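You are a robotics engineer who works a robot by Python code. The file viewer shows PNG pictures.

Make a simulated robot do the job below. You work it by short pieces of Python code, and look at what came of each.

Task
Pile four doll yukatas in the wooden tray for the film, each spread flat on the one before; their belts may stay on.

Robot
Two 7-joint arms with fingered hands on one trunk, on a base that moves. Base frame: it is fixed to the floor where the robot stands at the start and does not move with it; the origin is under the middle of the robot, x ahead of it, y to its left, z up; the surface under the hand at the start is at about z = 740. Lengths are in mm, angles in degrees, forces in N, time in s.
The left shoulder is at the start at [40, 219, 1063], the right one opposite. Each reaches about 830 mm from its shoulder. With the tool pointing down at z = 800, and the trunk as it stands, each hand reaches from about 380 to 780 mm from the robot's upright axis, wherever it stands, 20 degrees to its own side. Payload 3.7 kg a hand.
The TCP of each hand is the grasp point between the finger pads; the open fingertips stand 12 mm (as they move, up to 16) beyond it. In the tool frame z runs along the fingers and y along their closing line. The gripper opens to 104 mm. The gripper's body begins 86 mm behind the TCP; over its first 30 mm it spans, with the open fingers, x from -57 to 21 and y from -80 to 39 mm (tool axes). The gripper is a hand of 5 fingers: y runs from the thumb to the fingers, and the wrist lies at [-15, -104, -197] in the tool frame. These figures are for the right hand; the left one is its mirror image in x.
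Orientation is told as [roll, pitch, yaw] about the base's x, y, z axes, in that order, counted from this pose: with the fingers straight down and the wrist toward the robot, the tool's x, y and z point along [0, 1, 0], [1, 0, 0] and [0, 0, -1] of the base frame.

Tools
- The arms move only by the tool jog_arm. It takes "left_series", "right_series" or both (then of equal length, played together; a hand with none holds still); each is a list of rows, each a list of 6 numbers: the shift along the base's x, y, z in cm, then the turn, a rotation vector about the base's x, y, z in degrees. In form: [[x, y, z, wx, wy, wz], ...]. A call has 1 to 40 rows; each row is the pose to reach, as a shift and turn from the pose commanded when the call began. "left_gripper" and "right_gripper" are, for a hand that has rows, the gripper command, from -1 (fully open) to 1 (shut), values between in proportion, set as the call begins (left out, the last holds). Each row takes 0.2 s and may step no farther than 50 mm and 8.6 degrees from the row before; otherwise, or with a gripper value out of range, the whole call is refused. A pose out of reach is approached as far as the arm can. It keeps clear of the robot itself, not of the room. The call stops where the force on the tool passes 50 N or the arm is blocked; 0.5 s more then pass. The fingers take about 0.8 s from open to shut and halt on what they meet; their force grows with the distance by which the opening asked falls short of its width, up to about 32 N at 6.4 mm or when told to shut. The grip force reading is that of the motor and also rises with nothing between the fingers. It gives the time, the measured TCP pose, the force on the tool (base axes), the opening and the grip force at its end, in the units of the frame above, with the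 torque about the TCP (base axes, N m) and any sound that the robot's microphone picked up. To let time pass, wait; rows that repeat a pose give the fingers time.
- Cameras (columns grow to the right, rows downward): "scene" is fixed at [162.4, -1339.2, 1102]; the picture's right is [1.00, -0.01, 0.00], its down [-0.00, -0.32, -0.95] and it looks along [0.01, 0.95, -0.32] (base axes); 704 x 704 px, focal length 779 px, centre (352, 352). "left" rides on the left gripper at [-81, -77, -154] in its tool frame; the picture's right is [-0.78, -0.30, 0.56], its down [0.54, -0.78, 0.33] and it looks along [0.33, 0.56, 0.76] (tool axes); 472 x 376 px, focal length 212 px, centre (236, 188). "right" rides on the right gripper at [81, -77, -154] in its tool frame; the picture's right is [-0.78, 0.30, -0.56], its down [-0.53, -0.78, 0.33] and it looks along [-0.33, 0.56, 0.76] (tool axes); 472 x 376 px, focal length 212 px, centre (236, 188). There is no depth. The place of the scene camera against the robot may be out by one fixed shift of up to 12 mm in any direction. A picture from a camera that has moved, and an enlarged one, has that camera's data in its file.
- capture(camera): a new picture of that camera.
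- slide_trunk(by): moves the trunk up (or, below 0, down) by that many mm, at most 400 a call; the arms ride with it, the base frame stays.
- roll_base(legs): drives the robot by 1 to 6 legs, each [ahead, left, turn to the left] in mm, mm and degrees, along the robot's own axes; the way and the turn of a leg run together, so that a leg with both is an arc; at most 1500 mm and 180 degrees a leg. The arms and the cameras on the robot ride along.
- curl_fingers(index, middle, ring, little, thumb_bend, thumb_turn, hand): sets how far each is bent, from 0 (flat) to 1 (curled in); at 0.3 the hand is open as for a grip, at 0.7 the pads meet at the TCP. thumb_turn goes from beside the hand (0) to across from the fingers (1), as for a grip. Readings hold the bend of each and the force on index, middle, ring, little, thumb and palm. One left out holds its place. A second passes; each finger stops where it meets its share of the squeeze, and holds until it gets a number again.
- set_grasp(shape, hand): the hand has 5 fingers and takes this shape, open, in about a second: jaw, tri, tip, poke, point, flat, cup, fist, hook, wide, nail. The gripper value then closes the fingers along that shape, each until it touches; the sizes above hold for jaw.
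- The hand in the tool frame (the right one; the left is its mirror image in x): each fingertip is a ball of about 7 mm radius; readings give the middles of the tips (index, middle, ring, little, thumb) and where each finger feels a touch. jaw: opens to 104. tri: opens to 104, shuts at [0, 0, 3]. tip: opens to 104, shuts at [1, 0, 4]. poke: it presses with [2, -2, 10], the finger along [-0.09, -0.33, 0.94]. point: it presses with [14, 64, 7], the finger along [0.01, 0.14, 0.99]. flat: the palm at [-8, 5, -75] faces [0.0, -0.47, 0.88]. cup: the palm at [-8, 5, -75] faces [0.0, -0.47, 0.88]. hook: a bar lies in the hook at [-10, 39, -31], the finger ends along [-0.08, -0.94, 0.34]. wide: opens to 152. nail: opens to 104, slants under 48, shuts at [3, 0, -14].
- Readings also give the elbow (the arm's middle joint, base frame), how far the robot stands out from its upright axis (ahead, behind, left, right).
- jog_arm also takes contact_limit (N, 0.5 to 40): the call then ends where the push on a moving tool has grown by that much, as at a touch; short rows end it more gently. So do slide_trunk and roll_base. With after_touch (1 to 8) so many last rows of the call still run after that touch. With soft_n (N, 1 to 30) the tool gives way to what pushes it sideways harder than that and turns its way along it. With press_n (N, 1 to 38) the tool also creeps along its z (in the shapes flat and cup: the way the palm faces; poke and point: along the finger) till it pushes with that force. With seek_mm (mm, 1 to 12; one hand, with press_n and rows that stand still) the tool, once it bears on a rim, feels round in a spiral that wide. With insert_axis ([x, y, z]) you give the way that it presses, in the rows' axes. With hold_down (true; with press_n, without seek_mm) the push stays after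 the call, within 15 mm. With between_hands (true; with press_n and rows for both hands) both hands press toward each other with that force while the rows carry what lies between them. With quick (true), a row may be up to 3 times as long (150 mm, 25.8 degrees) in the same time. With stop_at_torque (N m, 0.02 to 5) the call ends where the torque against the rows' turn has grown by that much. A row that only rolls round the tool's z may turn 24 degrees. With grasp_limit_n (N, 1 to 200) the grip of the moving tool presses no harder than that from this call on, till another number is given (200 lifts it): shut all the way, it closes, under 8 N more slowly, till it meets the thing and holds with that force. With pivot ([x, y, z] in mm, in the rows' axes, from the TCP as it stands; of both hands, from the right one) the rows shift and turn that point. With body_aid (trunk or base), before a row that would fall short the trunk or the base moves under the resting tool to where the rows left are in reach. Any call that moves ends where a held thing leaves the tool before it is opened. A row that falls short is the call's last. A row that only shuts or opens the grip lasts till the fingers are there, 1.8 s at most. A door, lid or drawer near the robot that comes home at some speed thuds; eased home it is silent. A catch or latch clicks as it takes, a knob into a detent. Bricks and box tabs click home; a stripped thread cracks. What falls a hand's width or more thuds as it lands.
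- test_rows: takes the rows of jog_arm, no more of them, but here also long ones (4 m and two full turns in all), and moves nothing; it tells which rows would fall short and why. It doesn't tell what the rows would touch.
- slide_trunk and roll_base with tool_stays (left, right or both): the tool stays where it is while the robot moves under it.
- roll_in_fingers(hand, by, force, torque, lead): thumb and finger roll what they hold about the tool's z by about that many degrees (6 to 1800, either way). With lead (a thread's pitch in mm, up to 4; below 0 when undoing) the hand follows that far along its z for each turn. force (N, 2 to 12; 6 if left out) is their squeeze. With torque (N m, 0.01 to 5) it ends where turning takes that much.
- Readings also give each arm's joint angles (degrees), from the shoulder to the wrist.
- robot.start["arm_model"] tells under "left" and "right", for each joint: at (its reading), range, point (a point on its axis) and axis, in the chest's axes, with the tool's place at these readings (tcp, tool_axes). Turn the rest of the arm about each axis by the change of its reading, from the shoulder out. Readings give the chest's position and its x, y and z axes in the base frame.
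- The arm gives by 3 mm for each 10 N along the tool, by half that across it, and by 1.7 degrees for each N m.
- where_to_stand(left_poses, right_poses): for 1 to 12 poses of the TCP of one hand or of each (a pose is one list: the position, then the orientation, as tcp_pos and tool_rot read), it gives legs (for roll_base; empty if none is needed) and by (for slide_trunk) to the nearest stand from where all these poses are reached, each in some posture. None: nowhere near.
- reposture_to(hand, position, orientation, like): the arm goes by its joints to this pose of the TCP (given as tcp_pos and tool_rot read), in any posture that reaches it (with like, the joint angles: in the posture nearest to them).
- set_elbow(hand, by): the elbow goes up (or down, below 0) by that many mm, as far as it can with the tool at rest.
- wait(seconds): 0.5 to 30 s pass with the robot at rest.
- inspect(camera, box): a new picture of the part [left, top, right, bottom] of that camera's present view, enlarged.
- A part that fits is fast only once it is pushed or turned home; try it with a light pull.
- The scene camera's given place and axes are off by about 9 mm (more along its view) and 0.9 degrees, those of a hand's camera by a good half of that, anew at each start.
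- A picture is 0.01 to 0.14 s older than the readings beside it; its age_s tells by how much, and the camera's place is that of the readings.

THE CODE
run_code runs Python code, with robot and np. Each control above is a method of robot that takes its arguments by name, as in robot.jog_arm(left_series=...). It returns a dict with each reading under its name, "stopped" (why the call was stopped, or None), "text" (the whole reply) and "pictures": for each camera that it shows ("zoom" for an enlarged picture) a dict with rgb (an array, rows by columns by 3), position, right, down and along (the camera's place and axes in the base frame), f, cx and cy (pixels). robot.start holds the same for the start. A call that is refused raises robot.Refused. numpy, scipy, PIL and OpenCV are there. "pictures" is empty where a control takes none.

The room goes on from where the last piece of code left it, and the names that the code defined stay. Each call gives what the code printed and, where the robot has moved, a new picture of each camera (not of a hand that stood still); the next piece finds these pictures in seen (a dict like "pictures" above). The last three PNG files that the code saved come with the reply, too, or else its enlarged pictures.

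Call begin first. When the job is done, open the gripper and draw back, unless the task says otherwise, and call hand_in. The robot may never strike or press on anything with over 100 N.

Request:
begin()

```text
The code runs in /workdir/runs/start0.
t: 0.0
left_tcp_pos: [464.7, 105.0, 1061.8]
left_tool_rot: [-0.1, 0.1, 0.0]
left_contact_force: [-0.8, 0.1, 0.4]
left_ft_torque: [-0.05, -0.01, -0.01]
left_finger_gap: 103.8
left_finger_force: 0.1
left_shape: jaw
left_bend: [0.3, 0.3, 0.3, 0.3, 0.3, 0.97]
left_finger forces: [0.0, 0.0, 0.0, 0.1, 0.0, 0.1]
left_fingertips: [[-5.9, 58.3, 3.5], [10.7, 58.7, 3.8], [28.1, 60.5, -0.7], [43.0, 57.9, -18.8], [0.2, -58.6, 1.3]]
left_joint angles: [102.4, 33.5, -66.0, 108.9, 73.4, -105.3, 68.9]
left_elbow: [306.5, 380.4, 1126.9]
right_tcp_pos: [388.5, -302.9, 963.1]
right_tool_rot: [0.1, 0.0, 0.0]
right_contact_force: [-0.4, -0.4, 0.3]
right_ft_torque: [0.02, 0.0, 0.02]
right_finger_gap: 103.6
right_finger_force: 0.0
right_shape: jaw
right_bend: [0.3, 0.3, 0.3, 0.3, 0.3, 0.97]
right_finger forces: [0.0, 0.0, 0.0, 0.0, 0.0, 0.1]
right_fingertips: [[5.4, 57.4, 2.9], [-11.3, 58.3, 4.4], [-28.4, 58.7, 0.2], [-42.8, 57.5, -19.5], [-0.5, -59.4, 1.7]]
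right_joint angles: [50.1, 71.4, -20.3, 133.2, -107.6, 97.7, -132.6]
right_elbow: [133.8, -518.0, 1007.7]
trunk travel left (down, up): [-300.0, 171.0]
robot x, y, heading: [-1.4, 2.2, 0.0]
stands out: [541.0, 399.0, 449.0, 595.0]
chest position: [1.4, -0.5, 1062.2]
chest axes: [[1.0, 0.0, -0.0012], [0.0, 1.0, 0.001], [0.0012, -0.001, 1.0]]
at 0 s; pictures: scene, right, left
```

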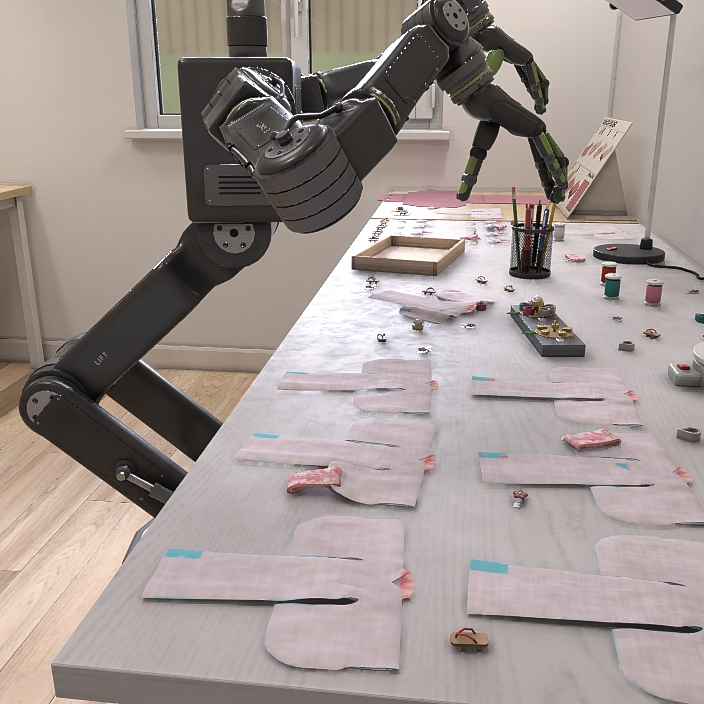

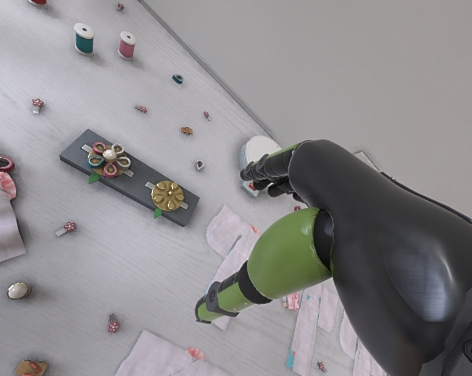

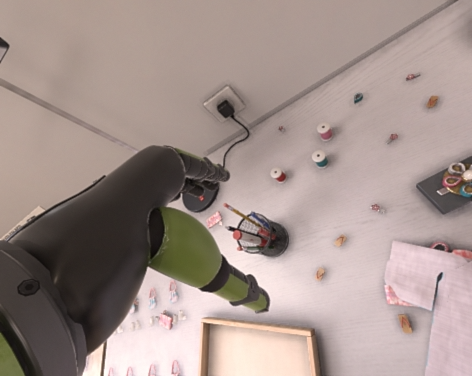

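```python
import numpy as np
from PIL import Image
print(robot.start.keys())
for k,v in robot.start['pictures'].items():
    print(k,{a:b for a,b in v.items() if a!='rgb'})
print(robot.start['arm_model'])
r=robot.inspect(camera='scene',box=[330,180,560,410])
r=robot.inspect(camera='scene',box=[200,330,480,610])
r=robot.inspect(camera='scene',box=[430,330,704,604])
```

```text
dict_keys(['stopped', 'text', 't', 'left_tcp_pos', 'left_tool_rot', 'left_contact_force', 'left_ft_torque', 'left_finger_gap', 'left_finger_force', 'left_shape', 'left_bend', 'left_finger forces', 'left_fingertips', 'left_joint angles', 'left_elbow', 'right_tcp_pos', 'right_tool_rot', 'right_contact_force', 'right_ft_torque', 'right_finger_gap', 'right_finger_force', 'right_shape', 'right_bend', 'right_finger forces', 'right_fingertips', 'right_joint angles', 'right_elbow', 'trunk travel left (down, up)', 'robot x, y, heading', 'stands out', 'chest position', 'chest axes', 'pictures', 'arm_model'])
scene {'position': array([  162.4, -1339.2,  1102. ]), 'right': array([ 1.    , -0.0096,  0.    ]), 'down': array([-0.0031, -0.3201, -0.9474]), 'along': array([ 0.0091,  0.9473, -0.3201]), 'f': 778.9, 'cx': 352.0, 'cy': 352.0, 'age_s': 0.062}
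right {'position': array([ 310.2, -220.2, 1117.1]), 'right': array([ 0.2956, -0.7769,  0.5559]), 'down': array([-0.7775, -0.5338, -0.3326]), 'along': array([ 0.5552, -0.3339, -0.7618]), 'f': 211.5, 'cx': 236.0, 'cy': 188.0, 'age_s': 0.026}
left {'position': array([ 388.4,   23.5, 1213.5]), 'right': array([-0.2969, -0.7765, -0.5557]), 'down': array([-0.7785,  0.5338, -0.33  ]), 'along': array([ 0.5528,  0.3348, -0.7631]), 'f': 211.5, 'cx': 236.0, 'cy': 188.0, 'age_s': 0.051}
{'left': {'at': [102.35, 33.47, -66.0, 108.89, 73.35, -105.29, 68.86], 'range': [[-66.0, 170.0], [-23.0, 147.0], [-147.0, 147.0], [2.0, 144.0], [-164.0, 164.0], [-115.0, 115.0], [-172.0, 172.0]], 'point': [[38.8, 151.6, 0.5], [38.8, 220.2, 0.4], [116.3, 272.7, 17.4], [305.3, 379.9, 67.3], [334.4, 301.2, 113.4], [358.1, 122.1, 197.2], [391.2, 122.1, 153.3]], 'axis': [[0.0, -1.0, 0.001], [-0.2151, 0.0009, 0.9766], [-0.8147, -0.5517, -0.1789], [0.4155, -0.3401, -0.8436], [-0.119, 0.8992, -0.4211], [-0.7449, -0.3613, -0.5609], [-0.6018, 0.0011, 0.7986]], 'slides': [False, False, False, False, False, False, False], 'tcp': [462.6, 106.9, 0.0], 'tool_axes': [[0.0001, 1.0, -0.0013], [1.0, -0.0001, 0.0], [0.0, -0.0013, -1.0]]}, 'right': {'at': [50.1, 71.43, -20.29, 133.23, -107.61, 97.7, -132.57], 'range': [[-66.0, 170.0], [-23.0, 147.0], [-147.0, 147.0], [2.0, 144.0], [-164.0, 164.0], [-115.0, 115.0], [-172.0, 172.0]], 'point': [[38.8, -149.6, 0.8], [38.8, -218.1, 0.8], [62.0, -308.3, -18.5], [133.4, -516.6, -53.4], [191.2, -460.5, -1.5], [281.7, -315.1, 100.1], [314.8, -315.2, 56.2]], 'axis': [[0.0, -1.0, 0.001], [-0.6406, -0.0007, -0.7679], [0.2446, -0.9481, -0.2031], [-0.4606, -0.2979, 0.8361], [0.4542, 0.7302, 0.5104], [-0.5875, 0.6762, -0.4445], [0.6028, -0.0008, -0.7979]], 'slides': [False, False, False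, False, False, False, False], 'tcp': [386.3, -300.3, -97.1], 'tool_axes': [[0.0001, 1.0, -0.0009], [1.0, -0.0001, 0.0012], [0.0012, -0.0009, -1.0]]}}
at 0 s; pictures: 002_zoom.png, 003_zoom.png, 004_zoom.png
```

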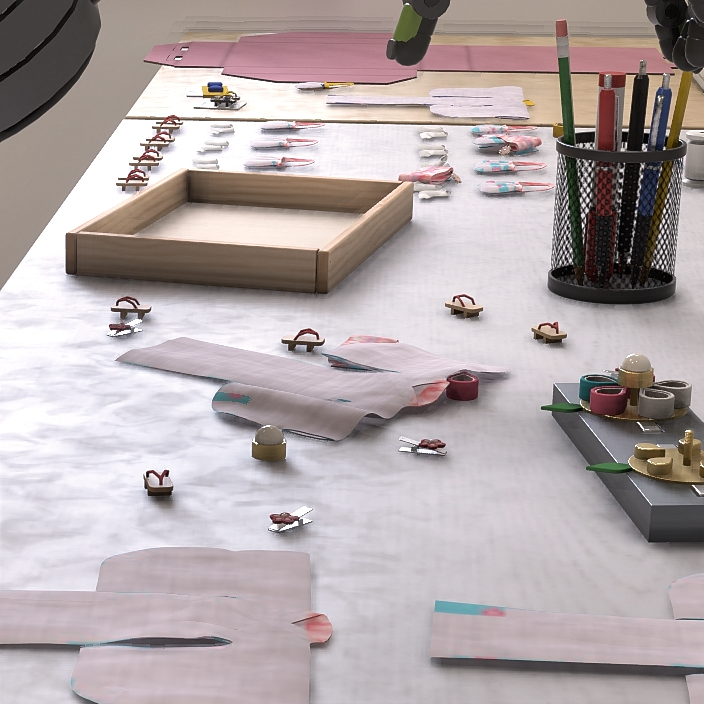

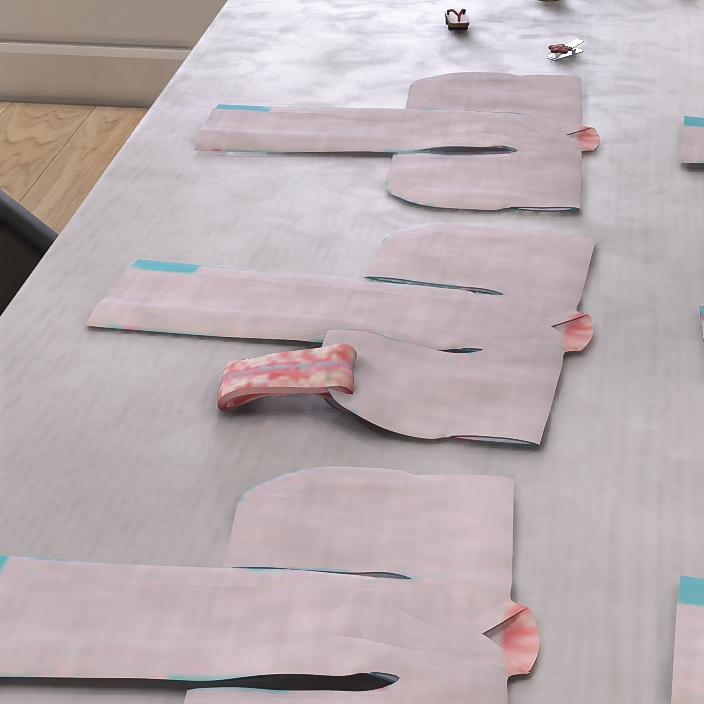

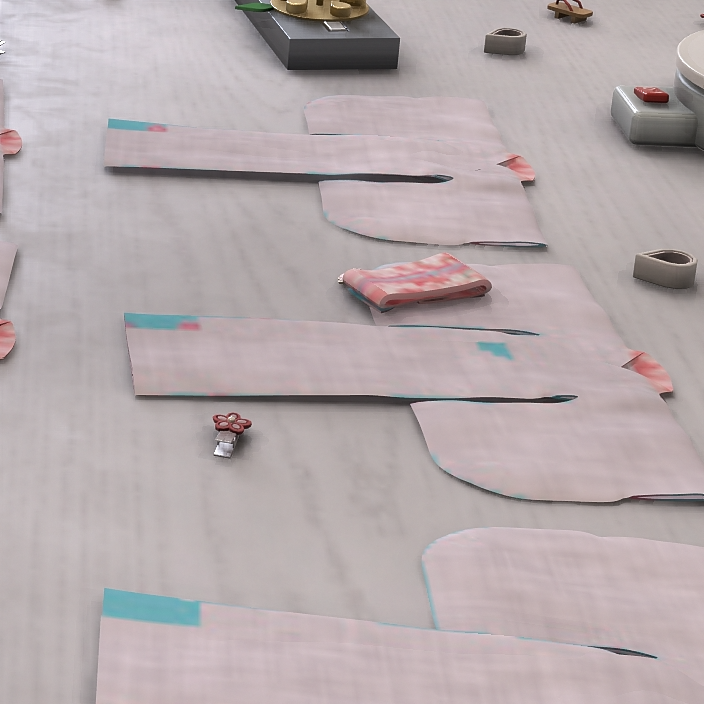

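```python
import cv2
def ray(p,u,v):
    d=np.array(p['along'])+(u-p['cx'])/p['f']*np.array(p['right'])+(v-p['cy'])/p['f']*np.array(p['down'])
    return np.array(p['position']),d
def bp(p,u,v,z=740):
    o,d=ray(p,u,v); return o+d*(z-o[2])/d[2]
def proj(p,X):
    d=np.array(X,float)-p['position']
    w=d@p['along']
    return np.stack([p['cx']+p['f']*(d@p['right'])/w,p['cy']+p['f']*(d@p['down'])/w],-1)
def top(p,x0,x1,y0,y1,z=740,s=1.0,grid=50,name=None):
    # picture: up=+x, left=+y
    H=int((x1-x0)*s);W=int((y1-y0)*s)
    xs=x1-(np.arange(H)+.5)/s; ys=y1-(np.arange(W)+.5)/s
    X,Y=np.meshgrid(xs,ys,indexing='ij')
    P=np.stack([X,Y,np.full_like(X,z)],-1)
    uv=proj(p,P).astype(np.float32)
    w=(P-p['position'])@p['along']
    uv[w<=0]=-10
    im=cv2.remap(np.ascontiguousarray(p['rgb']),uv[...,0]-.5,uv[...,1]-.5,cv2.INTER_CUBIC)
    if grid:
        ov=im.copy()
        for x in np.arange(np.ceil(x0/grid)*grid,x1,grid):
            r=int((x1-x)*s); cv2.line(ov,(0,r),(W,r),(0,90,255),1); cv2.putText(im,str(int(x)),(2,r-2),0,0.4,(255,255,0),1); cv2.putText(ov,str(int(x)),(2,r-2),0,0.4,(255,255,0),1)
        for y in np.arange(np.ceil(y0/grid)*grid,y1,grid):
            c=int((y1-y)*s); cv2.line(ov,(c,0),(c,H),(0,90,255),1); cv2.putText(im,str(int(y)),(c+2,12),0,0.4,(255,255,0),1); cv2.putText(ov,str(int(y)),(c+2,12),0,0.4,(255,255,0),1)
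        im=cv2.addWeighted(im,.7,ov,.3,0)
    if name: Image.fromarray(im).save(name)
    return im
S=robot.start['pictures']
top(S['scene'],-50,700,-900,500,s=1,name='top0.png');
top(S['left'],100,900,-400,600,s=1,name='top1.png');
top(S['right'],100,900,-900,100,s=1,name='top2.png');
for uv in [(53,665),(352,270),(436,275),(465,252),(392,247),(381,205)]:
    print(uv,bp(S['scene'],*uv))
```

```text
(53, 665) [ -31.83110372 -914.41826192  740.        ]
(352, 270) [177.88524162 272.3458404  740.        ]
(436, 275) [349.84185666 224.12393886 740.        ]
(465, 252) [444.34081866 461.07643881 740.        ]
(392, 247) [276.93994341 523.54590449 740.        ]
(381, 205) [ 282.59848591 1241.57742163  740.        ]
at 0 s; pictures: top0.png, top1.png, top2.png
```

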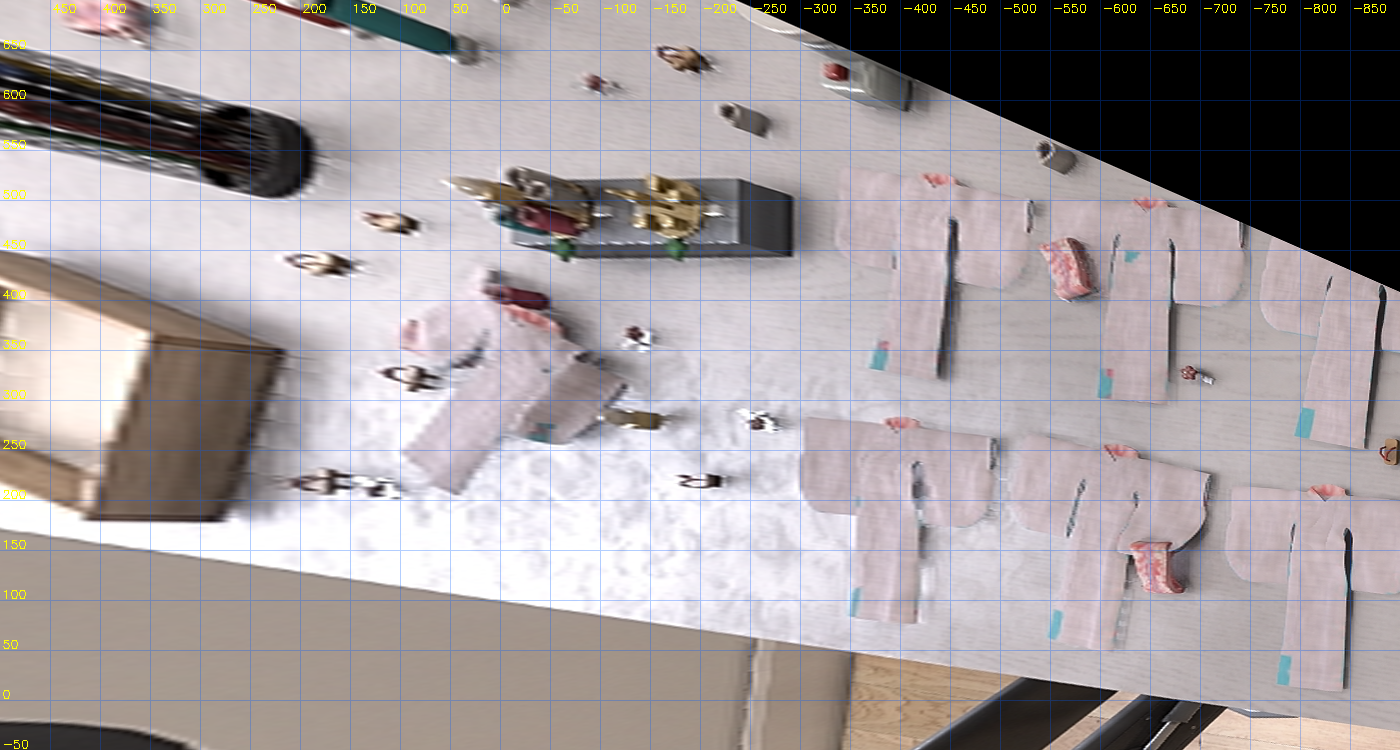

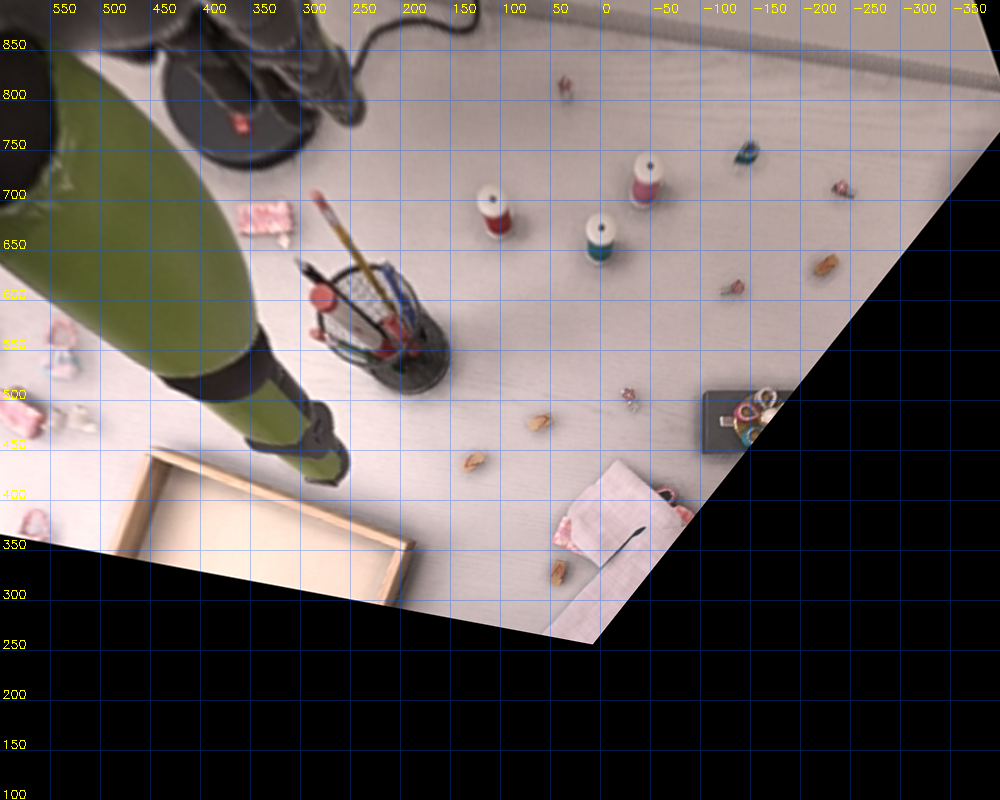

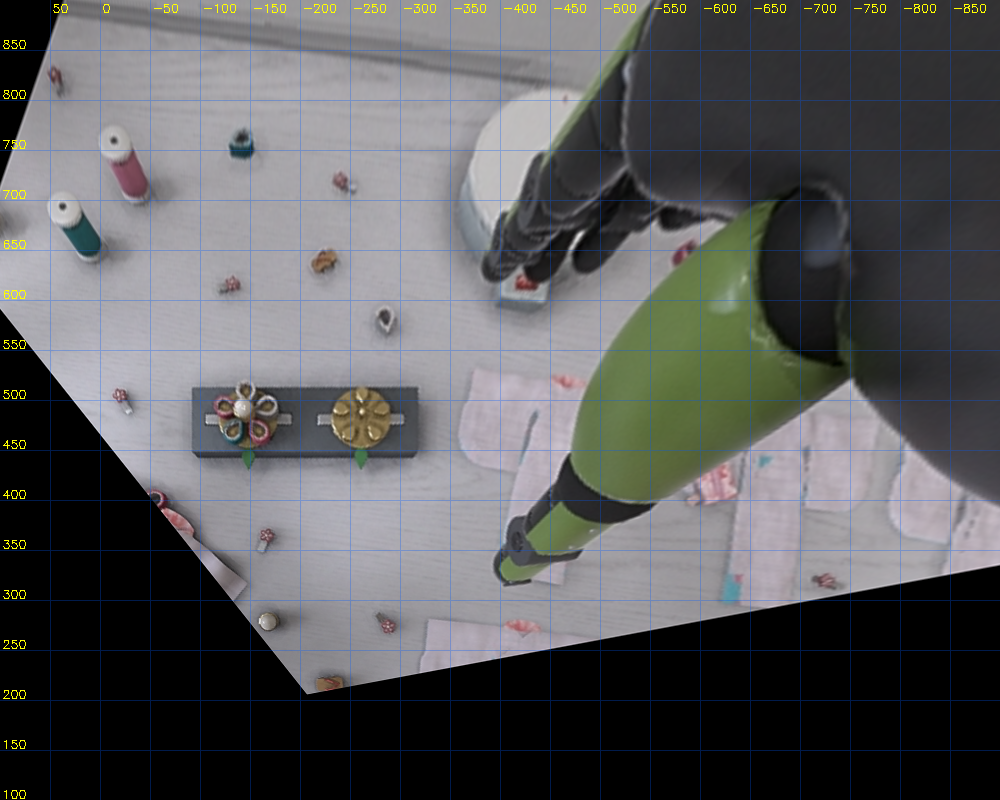

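```python
r=robot.inspect(camera='scene',box=[345,195,475,325])
r=robot.inspect(camera='scene',box=[130,440,430,704])
r=robot.inspect(camera='scene',box=[370,110,650,300])
```

```text
at 0 s; pictures: 005_zoom.png, 006_zoom.png, 007_zoom.png
```

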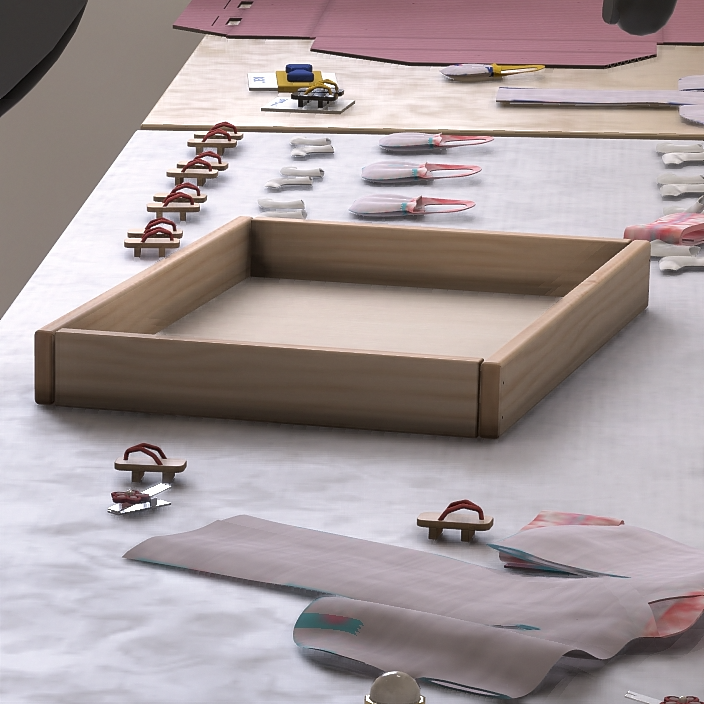

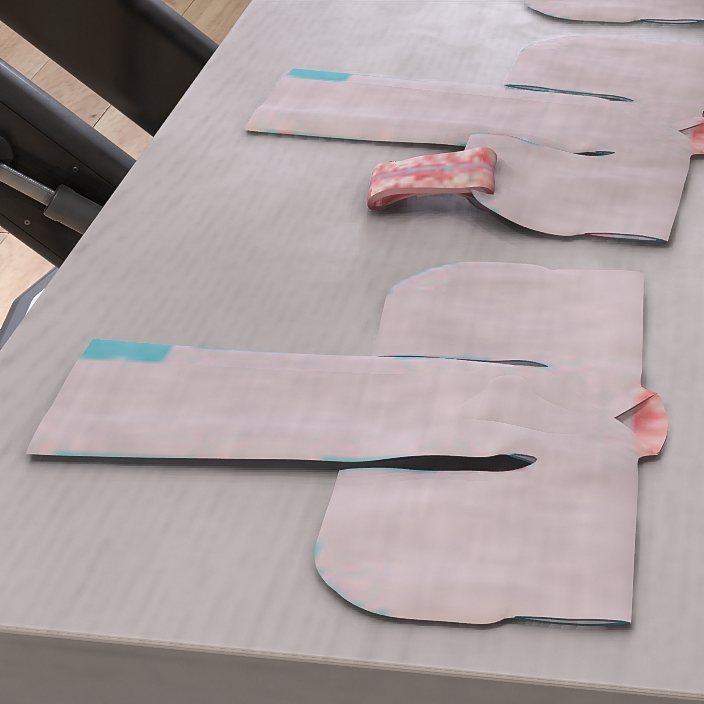

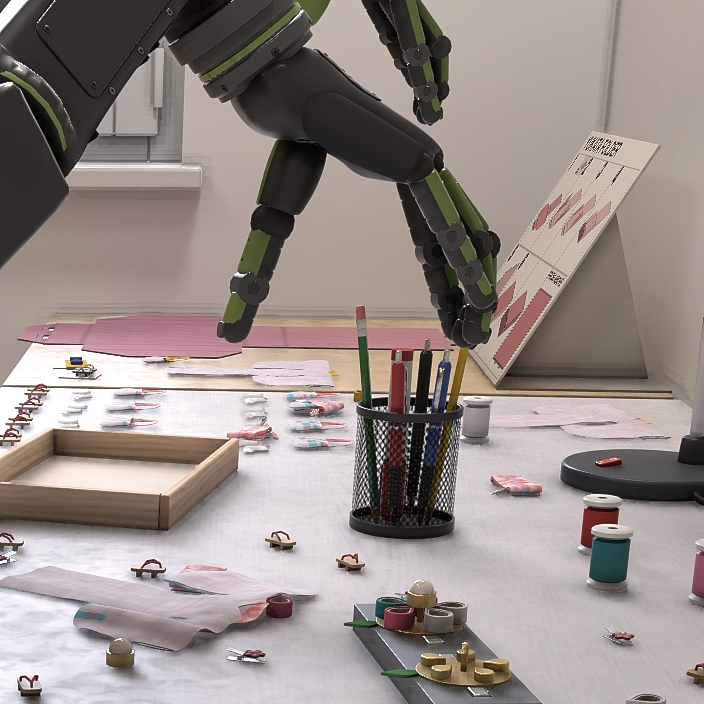

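```python
from scipy.spatial.transform import Rotation as Ro
R0=np.array([[0,1,0],[1,0,0],[0,0,-1.]]).T
def RM(rpy): return Ro.from_euler('xyz',rpy,degrees=True).as_matrix()@R0
def RPY(R): return Ro.from_matrix(R@R0.T).as_euler('xyz',degrees=True)
st=dict(robot.start)
def upd(r):
    for k,v in r.items():
        if k not in('pictures',): st[k]=v
    return r
def pose(h): return np.array(st[h+'_tcp_pos'],float),RM(st[h+'_tool_rot'])
def brief(r=None):
    for h in('left','right'):
        print(h,st[h+'_tcp_pos'],st[h+'_tool_rot'],'F',st[h+'_contact_force'],'gap',st[h+'_finger_gap'],'ff',st[h+'_finger_force'])
    print('t',st['t'],'stopped',st.get('stopped'),'base',st['robot x, y, heading'],'chest',st['chest position'])
def rows_to(h,wps,ns):
    p0,Ra=pose(h); rows=[]; pp,Rp=p0,Ra
    for (p,R),n in zip(wps,ns):
        rv=Ro.from_matrix(R@Rp.T).as_rotvec()
        for i in range(1,n+1):
            pi=pp+(p-pp)*i/n; Ri=Ro.from_rotvec(rv*i/n).as_matrix()@Rp
            rows.append([float(a) for a in list((pi-p0)/10)+list(Ro.from_matrix(Ri@Ra.T).as_rotvec(degrees=True))])
        pp,Rp=p,R
    return rows
def plan(left=None,right=None,step=35,ang=7):
    T={}
    for h,w in(('left',left),('right',right)):
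        if w is None: continue
        if isinstance(w,tuple): w=[w]
        pp,Rp=pose(h); L=[]
        for p,R in w:
            p=pp if p is None else np.array(p,float)
            R=Rp if R is None else (np.array(R,float) if np.ndim(R)==2 else RM(R))
            L.append((p,R)); pp,Rp=p,R
        T[h]=L
    m=len(next(iter(T.values()))); ns=[1]*m
    for h,L in T.items():
        pp,Rp=pose(h)
        for i,(p,R) in enumerate(L):
            ns[i]=max(ns[i],int(np.ceil(np.linalg.norm(p-pp)/step)),int(np.ceil(np.degrees(Ro.from_matrix(R@Rp.T).magnitude())/ang))); pp,Rp=p,R
    return {h+'_series':rows_to(h,L,ns) for h,L in T.items()}
def move(left=None,right=None,step=35,ang=7,quiet=False,**kw):
    a=plan(left,right,step,ang)
    r=upd(robot.jog_arm(**a,**kw))
    if not quiet: brief()
    return r
def test(left=None,right=None,step=35,ang=7):
    print(robot.test_rows(**plan(left,right,step,ang))['text'])
r=upd(robot.roll_base(legs=[[-230,0,0]]))
print(r['text'])
```

```text
t: 2.3
left_tcp_pos: [237.3, 104.9, 1060.0]
left_tool_rot: [0.0, 0.2, 0.0]
left_contact_force: [-0.7, -0.4, -0.3]
left_ft_torque: [0.0, 0.0, 0.0]
left_finger_gap: 103.8
left_finger_force: 0.1
left_shape: jaw
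left_bend: [0.3, 0.3, 0.3, 0.3, 0.3, 0.97]
left_finger forces: [0.0, 0.0, 0.0, 0.0, 0.0, 0.0]
left_fingertips: [[-5.9, 58.3, 3.5], [10.7, 58.7, 3.8], [28.1, 60.5, -0.7], [43.0, 57.9, -18.8], [0.2, -58.6, 1.3]]
left_joint angles: [102.4, 33.4, -66.0, 108.8, 73.4, -105.3, 68.8]
left_elbow: [78.1, 379.0, 1129.4]
right_tcp_pos: [160.3, -302.6, 963.2]
right_tool_rot: [0.1, 0.0, 0.0]
right_contact_force: [0.1, -0.9, -0.4]
right_ft_torque: [0.02, -0.01, -0.02]
right_finger_gap: 103.6
right_finger_force: 0.0
right_shape: jaw
right_bend: [0.3, 0.3, 0.3, 0.3, 0.3, 0.97]
right_finger forces: [0.1, 0.0, 0.1, 0.0, 0.0, 0.0]
right_fingertips: [[5.4, 57.4, 2.9], [-11.3, 58.3, 4.4], [-28.4, 58.7, 0.2], [-42.8, 57.5, -19.5], [-0.5, -59.4, 1.7]]
right_joint angles: [50.1, 71.4, -20.3, 133.2, -107.6, 97.7, -132.6]
right_elbow: [-94.5, -519.2, 1005.4]
trunk travel left (down, up): [-300.0, 171.0]
robot x, y, heading: [-229.7, 2.8, -0.1]
stands out: [541.0, 399.0, 449.0, 595.0]
chest position: [-227.2, 0.1, 1061.1]
chest axes: [[1.0, 0.0001, -0.0012], [-0.0001, 1.0, 0.001], [0.0012, -0.001, 1.0]]
at 2 s; pictures: scene, right, left
```

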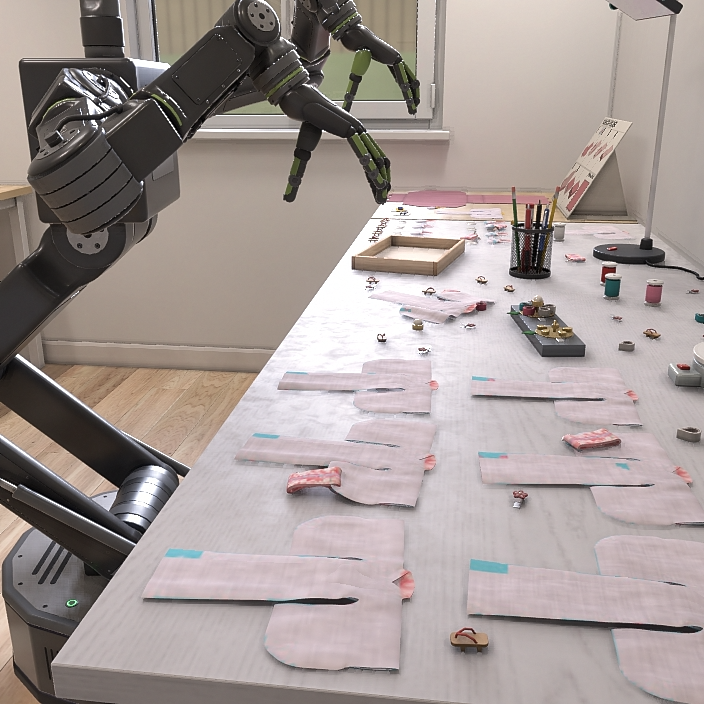

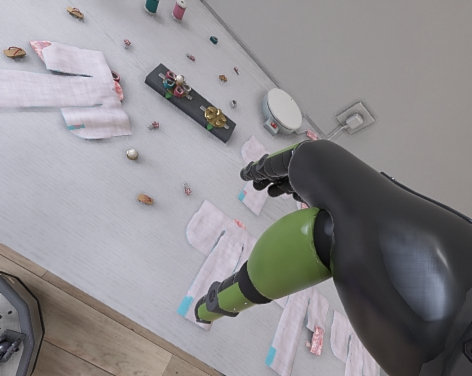

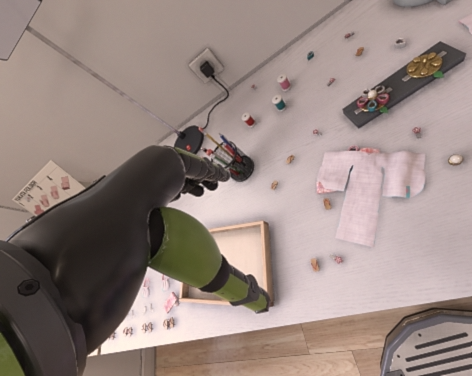

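```python
r=move(left=([310,450,960],[0,0,0]),right=([200,-480,900],[0,0,0]))
P=r['pictures']
top(P['left'],100,550,150,600,z=770,s=2,name='t1.png');
top(P['right'],0,400,-600,-200,z=742,s=2,name='t2.png');
PL1=P['left'];PR1=P['right']
```

```text
left [310.7, 451.9, 960.7] [0.0, 0.2, 0.0] F [0.3, 0.8, 0.5] gap 103.5 ff 0.1
right [200.0, -480.3, 901.2] [0.1, 0.0, 0.0] F [0.6, 0.4, 0.3] gap 103.8 ff 0.1
t 5.6 stopped None base [-229.6, 2.8, -0.1] chest [-226.6, -0.5, 1063.6]
Traceback (most recent call last):
  File "code5", line 4, in <module>
    top(P['left'],100,550,150,600,z=770,s=2,name='t1.png');
        ~^^^^^^^^
KeyError: 'left'
at 6 s; pictures: scene, right, left
```

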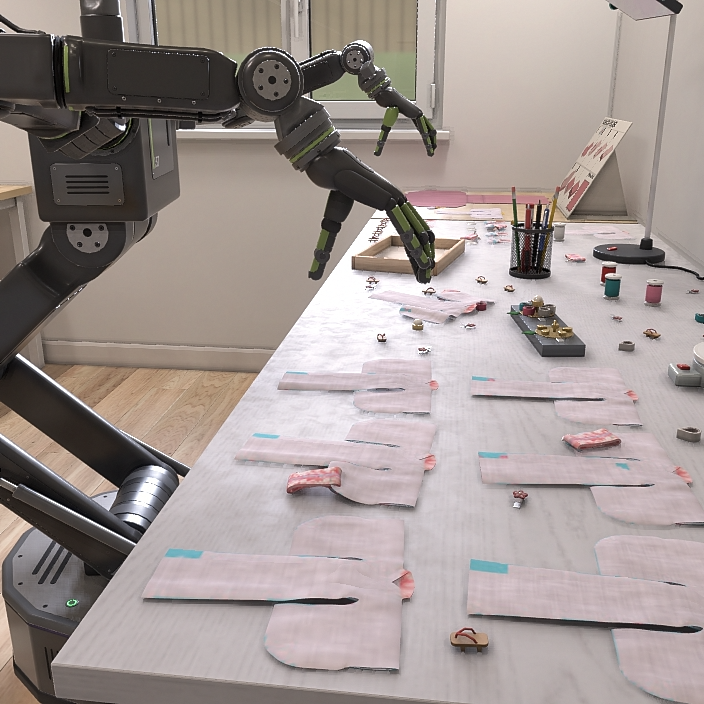

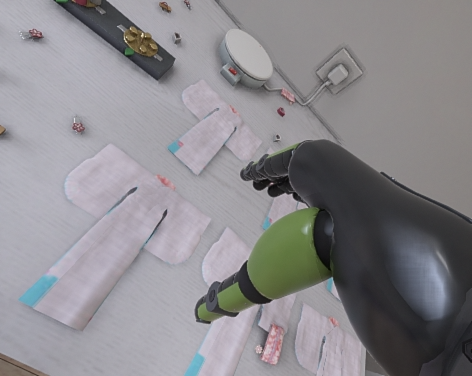

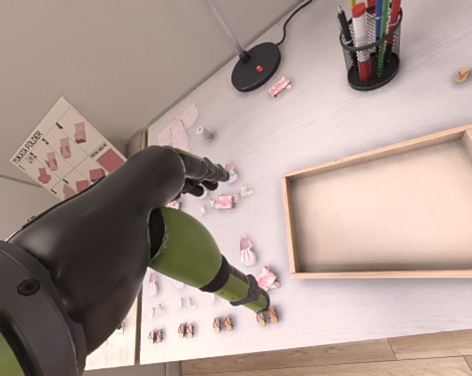

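```python
P=seen
top(P['left'],100,550,150,600,z=770,s=2,name='t1.png');
top(P['right'],0,400,-600,-200,z=742,s=2,name='t2.png');
PL1=P['left'];PR1=P['right']
r=robot.inspect(camera='left',box=[0,80,150,230])
Image.fromarray(r['pictures']['zoom']['rgb']).save('t3.png')
print({a:b for a,b in r['pictures']['zoom'].items() if a!='rgb'},r['pictures']['zoom']['rgb'].shape)
```

```text
{'position': array([ 232.4,  371.3, 1114.2]), 'right': array([-0.2971, -0.7761, -0.5562]), 'down': array([-0.778 ,  0.5344, -0.3302]), 'along': array([ 0.5535,  0.3347, -0.7626]), 'f': 530.2, 'cx': 591.6, 'cy': 270.7, 'age_s': 0.048} (376, 472, 3)
at 6 s; pictures: t1.png, t2.png, t3.png
```

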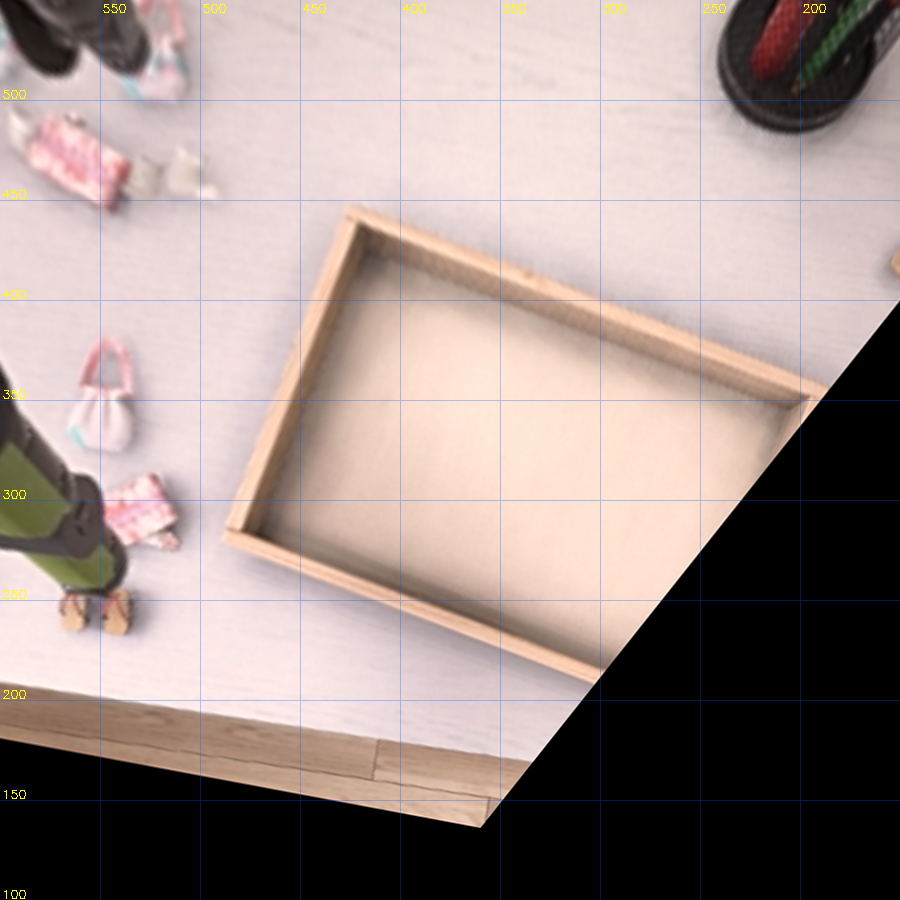

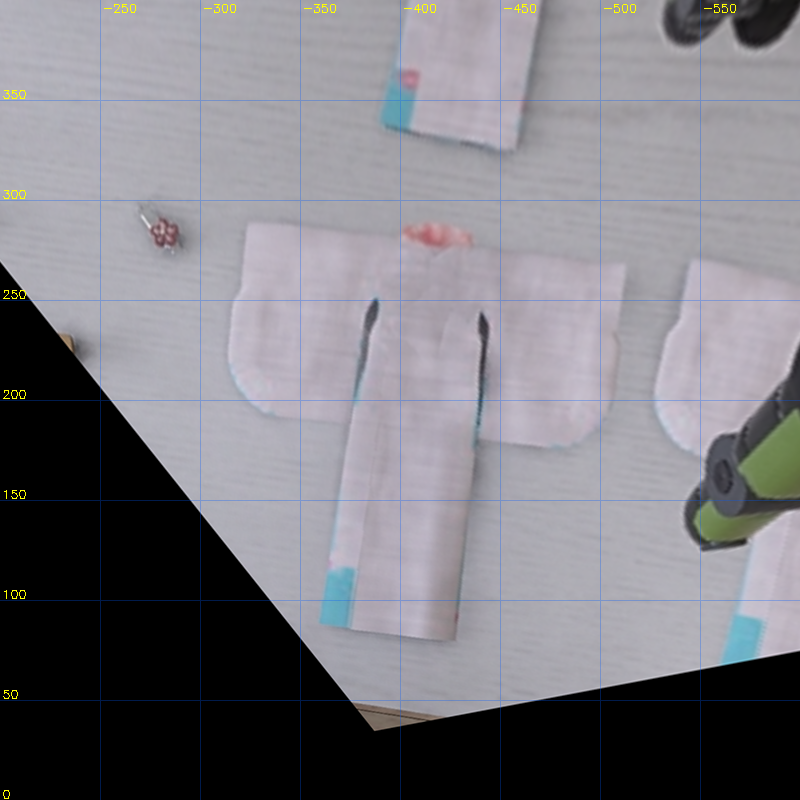

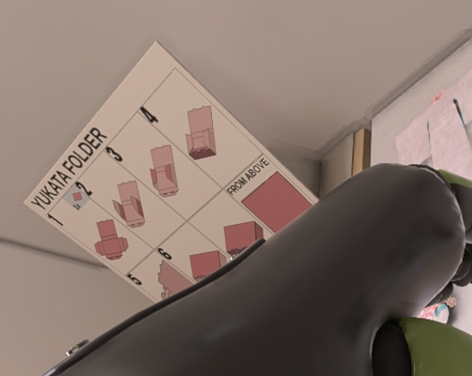

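```python
r=upd(robot.set_grasp(shape='tip',hand='right'))
r=upd(robot.set_grasp(shape='tip',hand='left'))
Z=[[0,0,0,0,0,0]]
for g in [-1,-0.5,0,0.2,0.4,0.6,0.8,1,0.4]:
    r=upd(robot.jog_arm(right_series=Z*3,left_series=Z*3,right_gripper=g,left_gripper=g))
    print(g,st['right_finger_gap'],st['right_finger_force'],st['right_fingertips'],st['right_bend'])
print(st['left_fingertips'])
r=robot.inspect(camera='scene',box=[250,100,470,320])
```

```text
-1 104.3 0.1 [[0.2, 58.0, 1.7], [-8.7, -4.3, -46.4], [-24.7, -6.2, -55.1], [-37.7, -8.6, -62.0], [0.6, -59.7, 2.0]] [0.3, 0.93, 0.95, 0.96, 0.3, 0.97]
-0.5 77.0 0.1 [[1.3, 46.8, 4.7], [-8.7, -4.3, -46.4], [-24.7, -6.2, -55.1], [-37.7, -8.6, -62.0], [0.7, -46.7, 2.9]] [0.39, 0.93, 0.95, 0.96, 0.4, 0.99]
0 51.7 0.0 [[0.3, 33.1, 4.1], [-8.7, -4.3, -46.4], [-24.7, -6.2, -55.1], [-36.5, -8.0, -62.3], [0.1, -34.2, 2.8]] [0.5, 0.93, 0.95, 0.96, 0.5, 1.0]
0.2 39.0 0.1 [[0.3, 28.2, 3.8], [-8.7, -4.3, -46.4], [-25.3, -7.1, -55.8], [-36.5, -8.0, -62.3], [-1.5, -28.5, 2.3]] [0.53, 0.93, 0.95, 0.96, 0.56, 1.0]
0.4 29.6 0.1 [[0.2, 22.4, 3.8], [-8.7, -4.3, -46.4], [-24.9, -6.4, -55.0], [-37.7, -8.1, -61.2], [-0.2, -22.9, 3.5]] [0.57, 0.93, 0.95, 0.96, 0.59, 1.0]
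0.6 20.3 0.1 [[-0.2, 17.1, 3.5], [-8.7, -4.3, -46.4], [-25.0, -6.2, -55.8], [-37.1, -7.7, -62.2], [-0.1, -18.3, 2.9]] [0.62, 0.93, 0.95, 0.96, 0.62, 1.0]
0.8 10.7 0.1 [[0.8, 11.3, 3.7], [-8.7, -4.3, -46.4], [-24.6, -6.9, -55.1], [-37.1, -7.7, -62.2], [0.9, -12.9, 2.8]] [0.67, 0.93, 0.95, 0.96, 0.66, 1.0]
1 0.2 32.1 [[4.9, -15.2, -6.1], [-8.7, -1.8, -53.7], [-24.5, -8.4, -60.7], [-35.9, -8.2, -67.0], [-5.8, 10.7, -3.9]] [0.77, 0.96, 0.99, 1.0, 0.77, 1.0]
0.4 30.8 0.1 [[0.3, 22.8, 3.9], [-9.3, -3.9, -47.0], [-23.5, -6.3, -56.2], [-36.1, -7.8, -62.0], [0.4, -23.8, 2.5]] [0.57, 0.93, 0.95, 0.96, 0.58, 1.0]
[[-0.6, 22.8, 4.1], [8.7, -4.0, -46.5], [24.9, -6.5, -54.4], [36.9, -7.6, -62.2], [0.1, -24.1, 3.5]]
at 19 s; pictures: scene, right, left, 024_zoom.png
```

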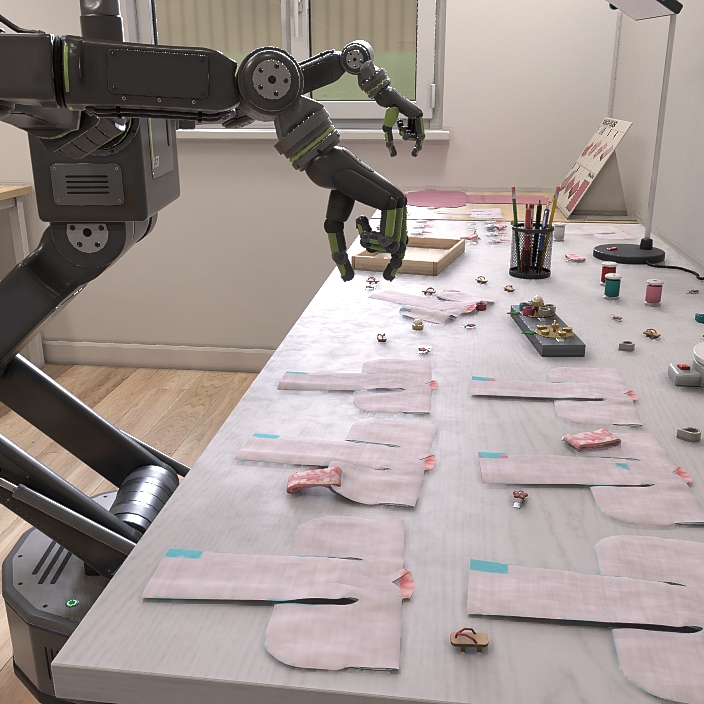

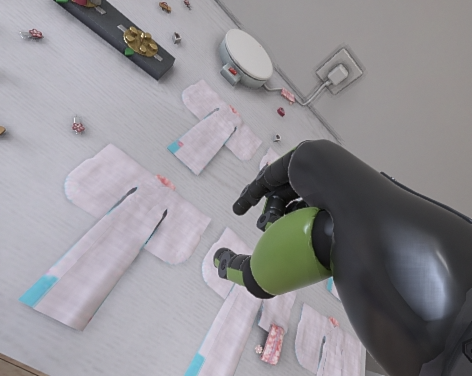

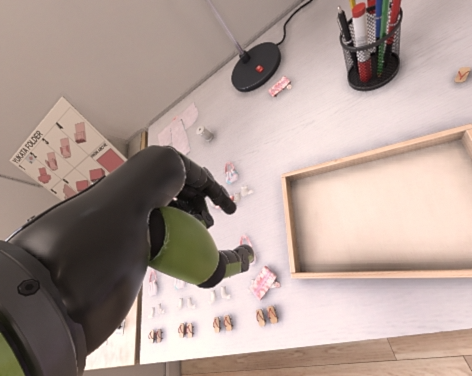

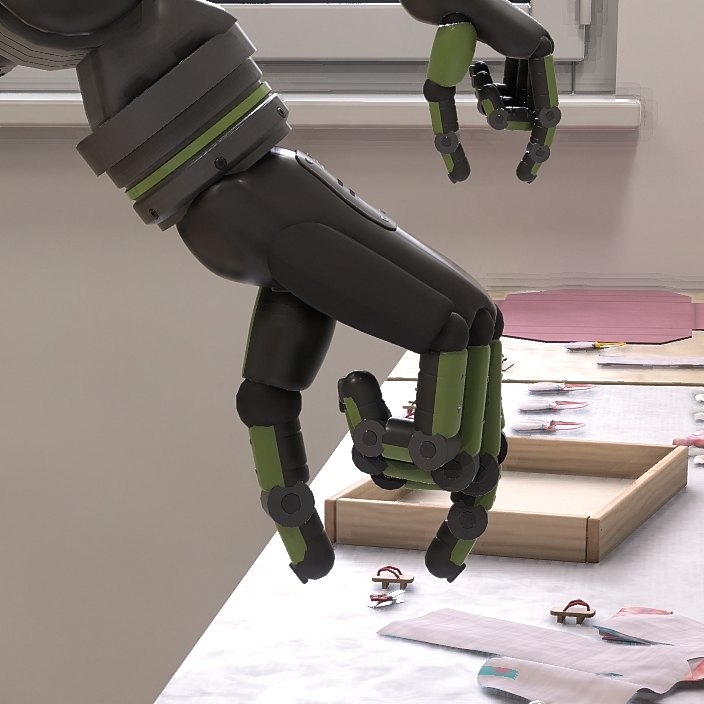

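```python
for lim in [4,8,12,18]:
    r=upd(robot.jog_arm(right_series=Z*6,right_gripper=1,grasp_limit_n=lim))
    r=upd(robot.wait(seconds=1))
    print(lim,st['right_finger_gap'],st['right_finger_force'],st['right_fingertips'][0],st['right_fingertips'][4],st['right_finger forces'])
    r=upd(robot.jog_arm(right_series=Z*3,right_gripper=0.5))
r=upd(robot.set_grasp(shape='tri',hand='right'))
for g,lim in [(0.4,200),(0.6,200),(1,8),(0.6,200),(1,16),(0.6,200),(1,200)]:
    r=upd(robot.jog_arm(right_series=Z*6,right_gripper=g,grasp_limit_n=lim))
    print(g,lim,st['right_finger_gap'],st['right_finger_force'],st['right_fingertips'],st['right_finger forces'])
r=robot.inspect(camera='scene',box=[310,190,420,300])
r=robot.inspect(camera='right',box=[180,160,300,280])
```

```text
4 0.1 4.0 [2.3, 1.5, 4.2] [-1.0, -7.8, 4.1] [0.0, 0.1, 0.1, 0.0, 0.1, 0.0]
8 0.0 8.5 [3.2, 3.3, 4.0] [-1.3, -6.7, 1.9] [0.0, 0.0, 0.1, 0.0, 0.1, 0.1]
12 0.0 11.7 [0.9, 4.6, 3.6] [-0.9, -3.7, 2.9] [0.0, 0.0, 0.0, 0.0, 0.0, 0.1]
18 0.1 18.0 [1.9, 4.3, 3.6] [-5.6, -1.2, 2.6] [0.0, 0.0, 0.0, 0.0, 0.1, 0.0]
0.4 200 30.0 0.1 [[9.6, 21.8, 3.8], [-9.0, 22.2, 3.4], [-24.8, -7.3, -55.8], [-36.2, -8.7, -62.4], [0.2, -24.3, 2.4]] [0.0, 0.0, 0.0, 0.0, 0.0, 0.0]
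0.6 200 19.5 0.1 [[8.7, 17.0, 3.7], [-8.3, 16.8, 4.9], [-25.6, -7.3, -54.9], [-36.2, -8.7, -62.4], [0.0, -17.7, 3.0]] [0.0, 0.0, 0.1, 0.1, 0.1, 0.0]
1 8 0.0 8.3 [[9.0, 4.4, 2.8], [-9.2, 4.2, 2.7], [-24.7, -5.8, -65.3], [-35.7, -5.6, -69.6], [0.0, -3.3, 3.3]] [0.0, 0.0, 0.0, 0.0, 0.0, 0.0]
0.6 200 18.7 0.0 [[9.1, 16.3, 4.8], [-8.7, 16.8, 3.9], [-24.7, -7.8, -55.4], [-35.9, -8.4, -61.6], [-0.5, -18.1, 3.4]] [0.0, 0.0, 0.1, 0.1, 0.0, 0.0]
1 16 0.2 16.0 [[7.4, 3.7, 3.8], [-9.3, 4.1, 3.3], [-25.6, -6.6, -64.3], [-35.6, -7.8, -69.4], [-1.0, -0.7, 1.8]] [0.0, 0.0, 0.1, 0.1, 0.0, 0.1]
0.6 200 21.5 0.1 [[9.8, 17.3, 3.1], [-9.3, 17.7, 3.8], [-25.0, -7.0, -55.2], [-36.8, -9.1, -62.0], [-0.7, -17.5, 2.5]] [0.1, 0.0, 0.1, 0.1, 0.0, 0.0]
1 200 0.2 31.6 [[9.3, 1.4, 4.0], [-8.8, -0.3, 2.7], [-25.3, -5.1, -63.8], [-37.1, -5.6, -70.3], [0.6, -0.4, 1.2]] [0.0, 0.1, 0.0, 0.1, 0.0, 0.0]
at 58 s; pictures: scene, right, 046_zoom.png, 047_zoom.png
```

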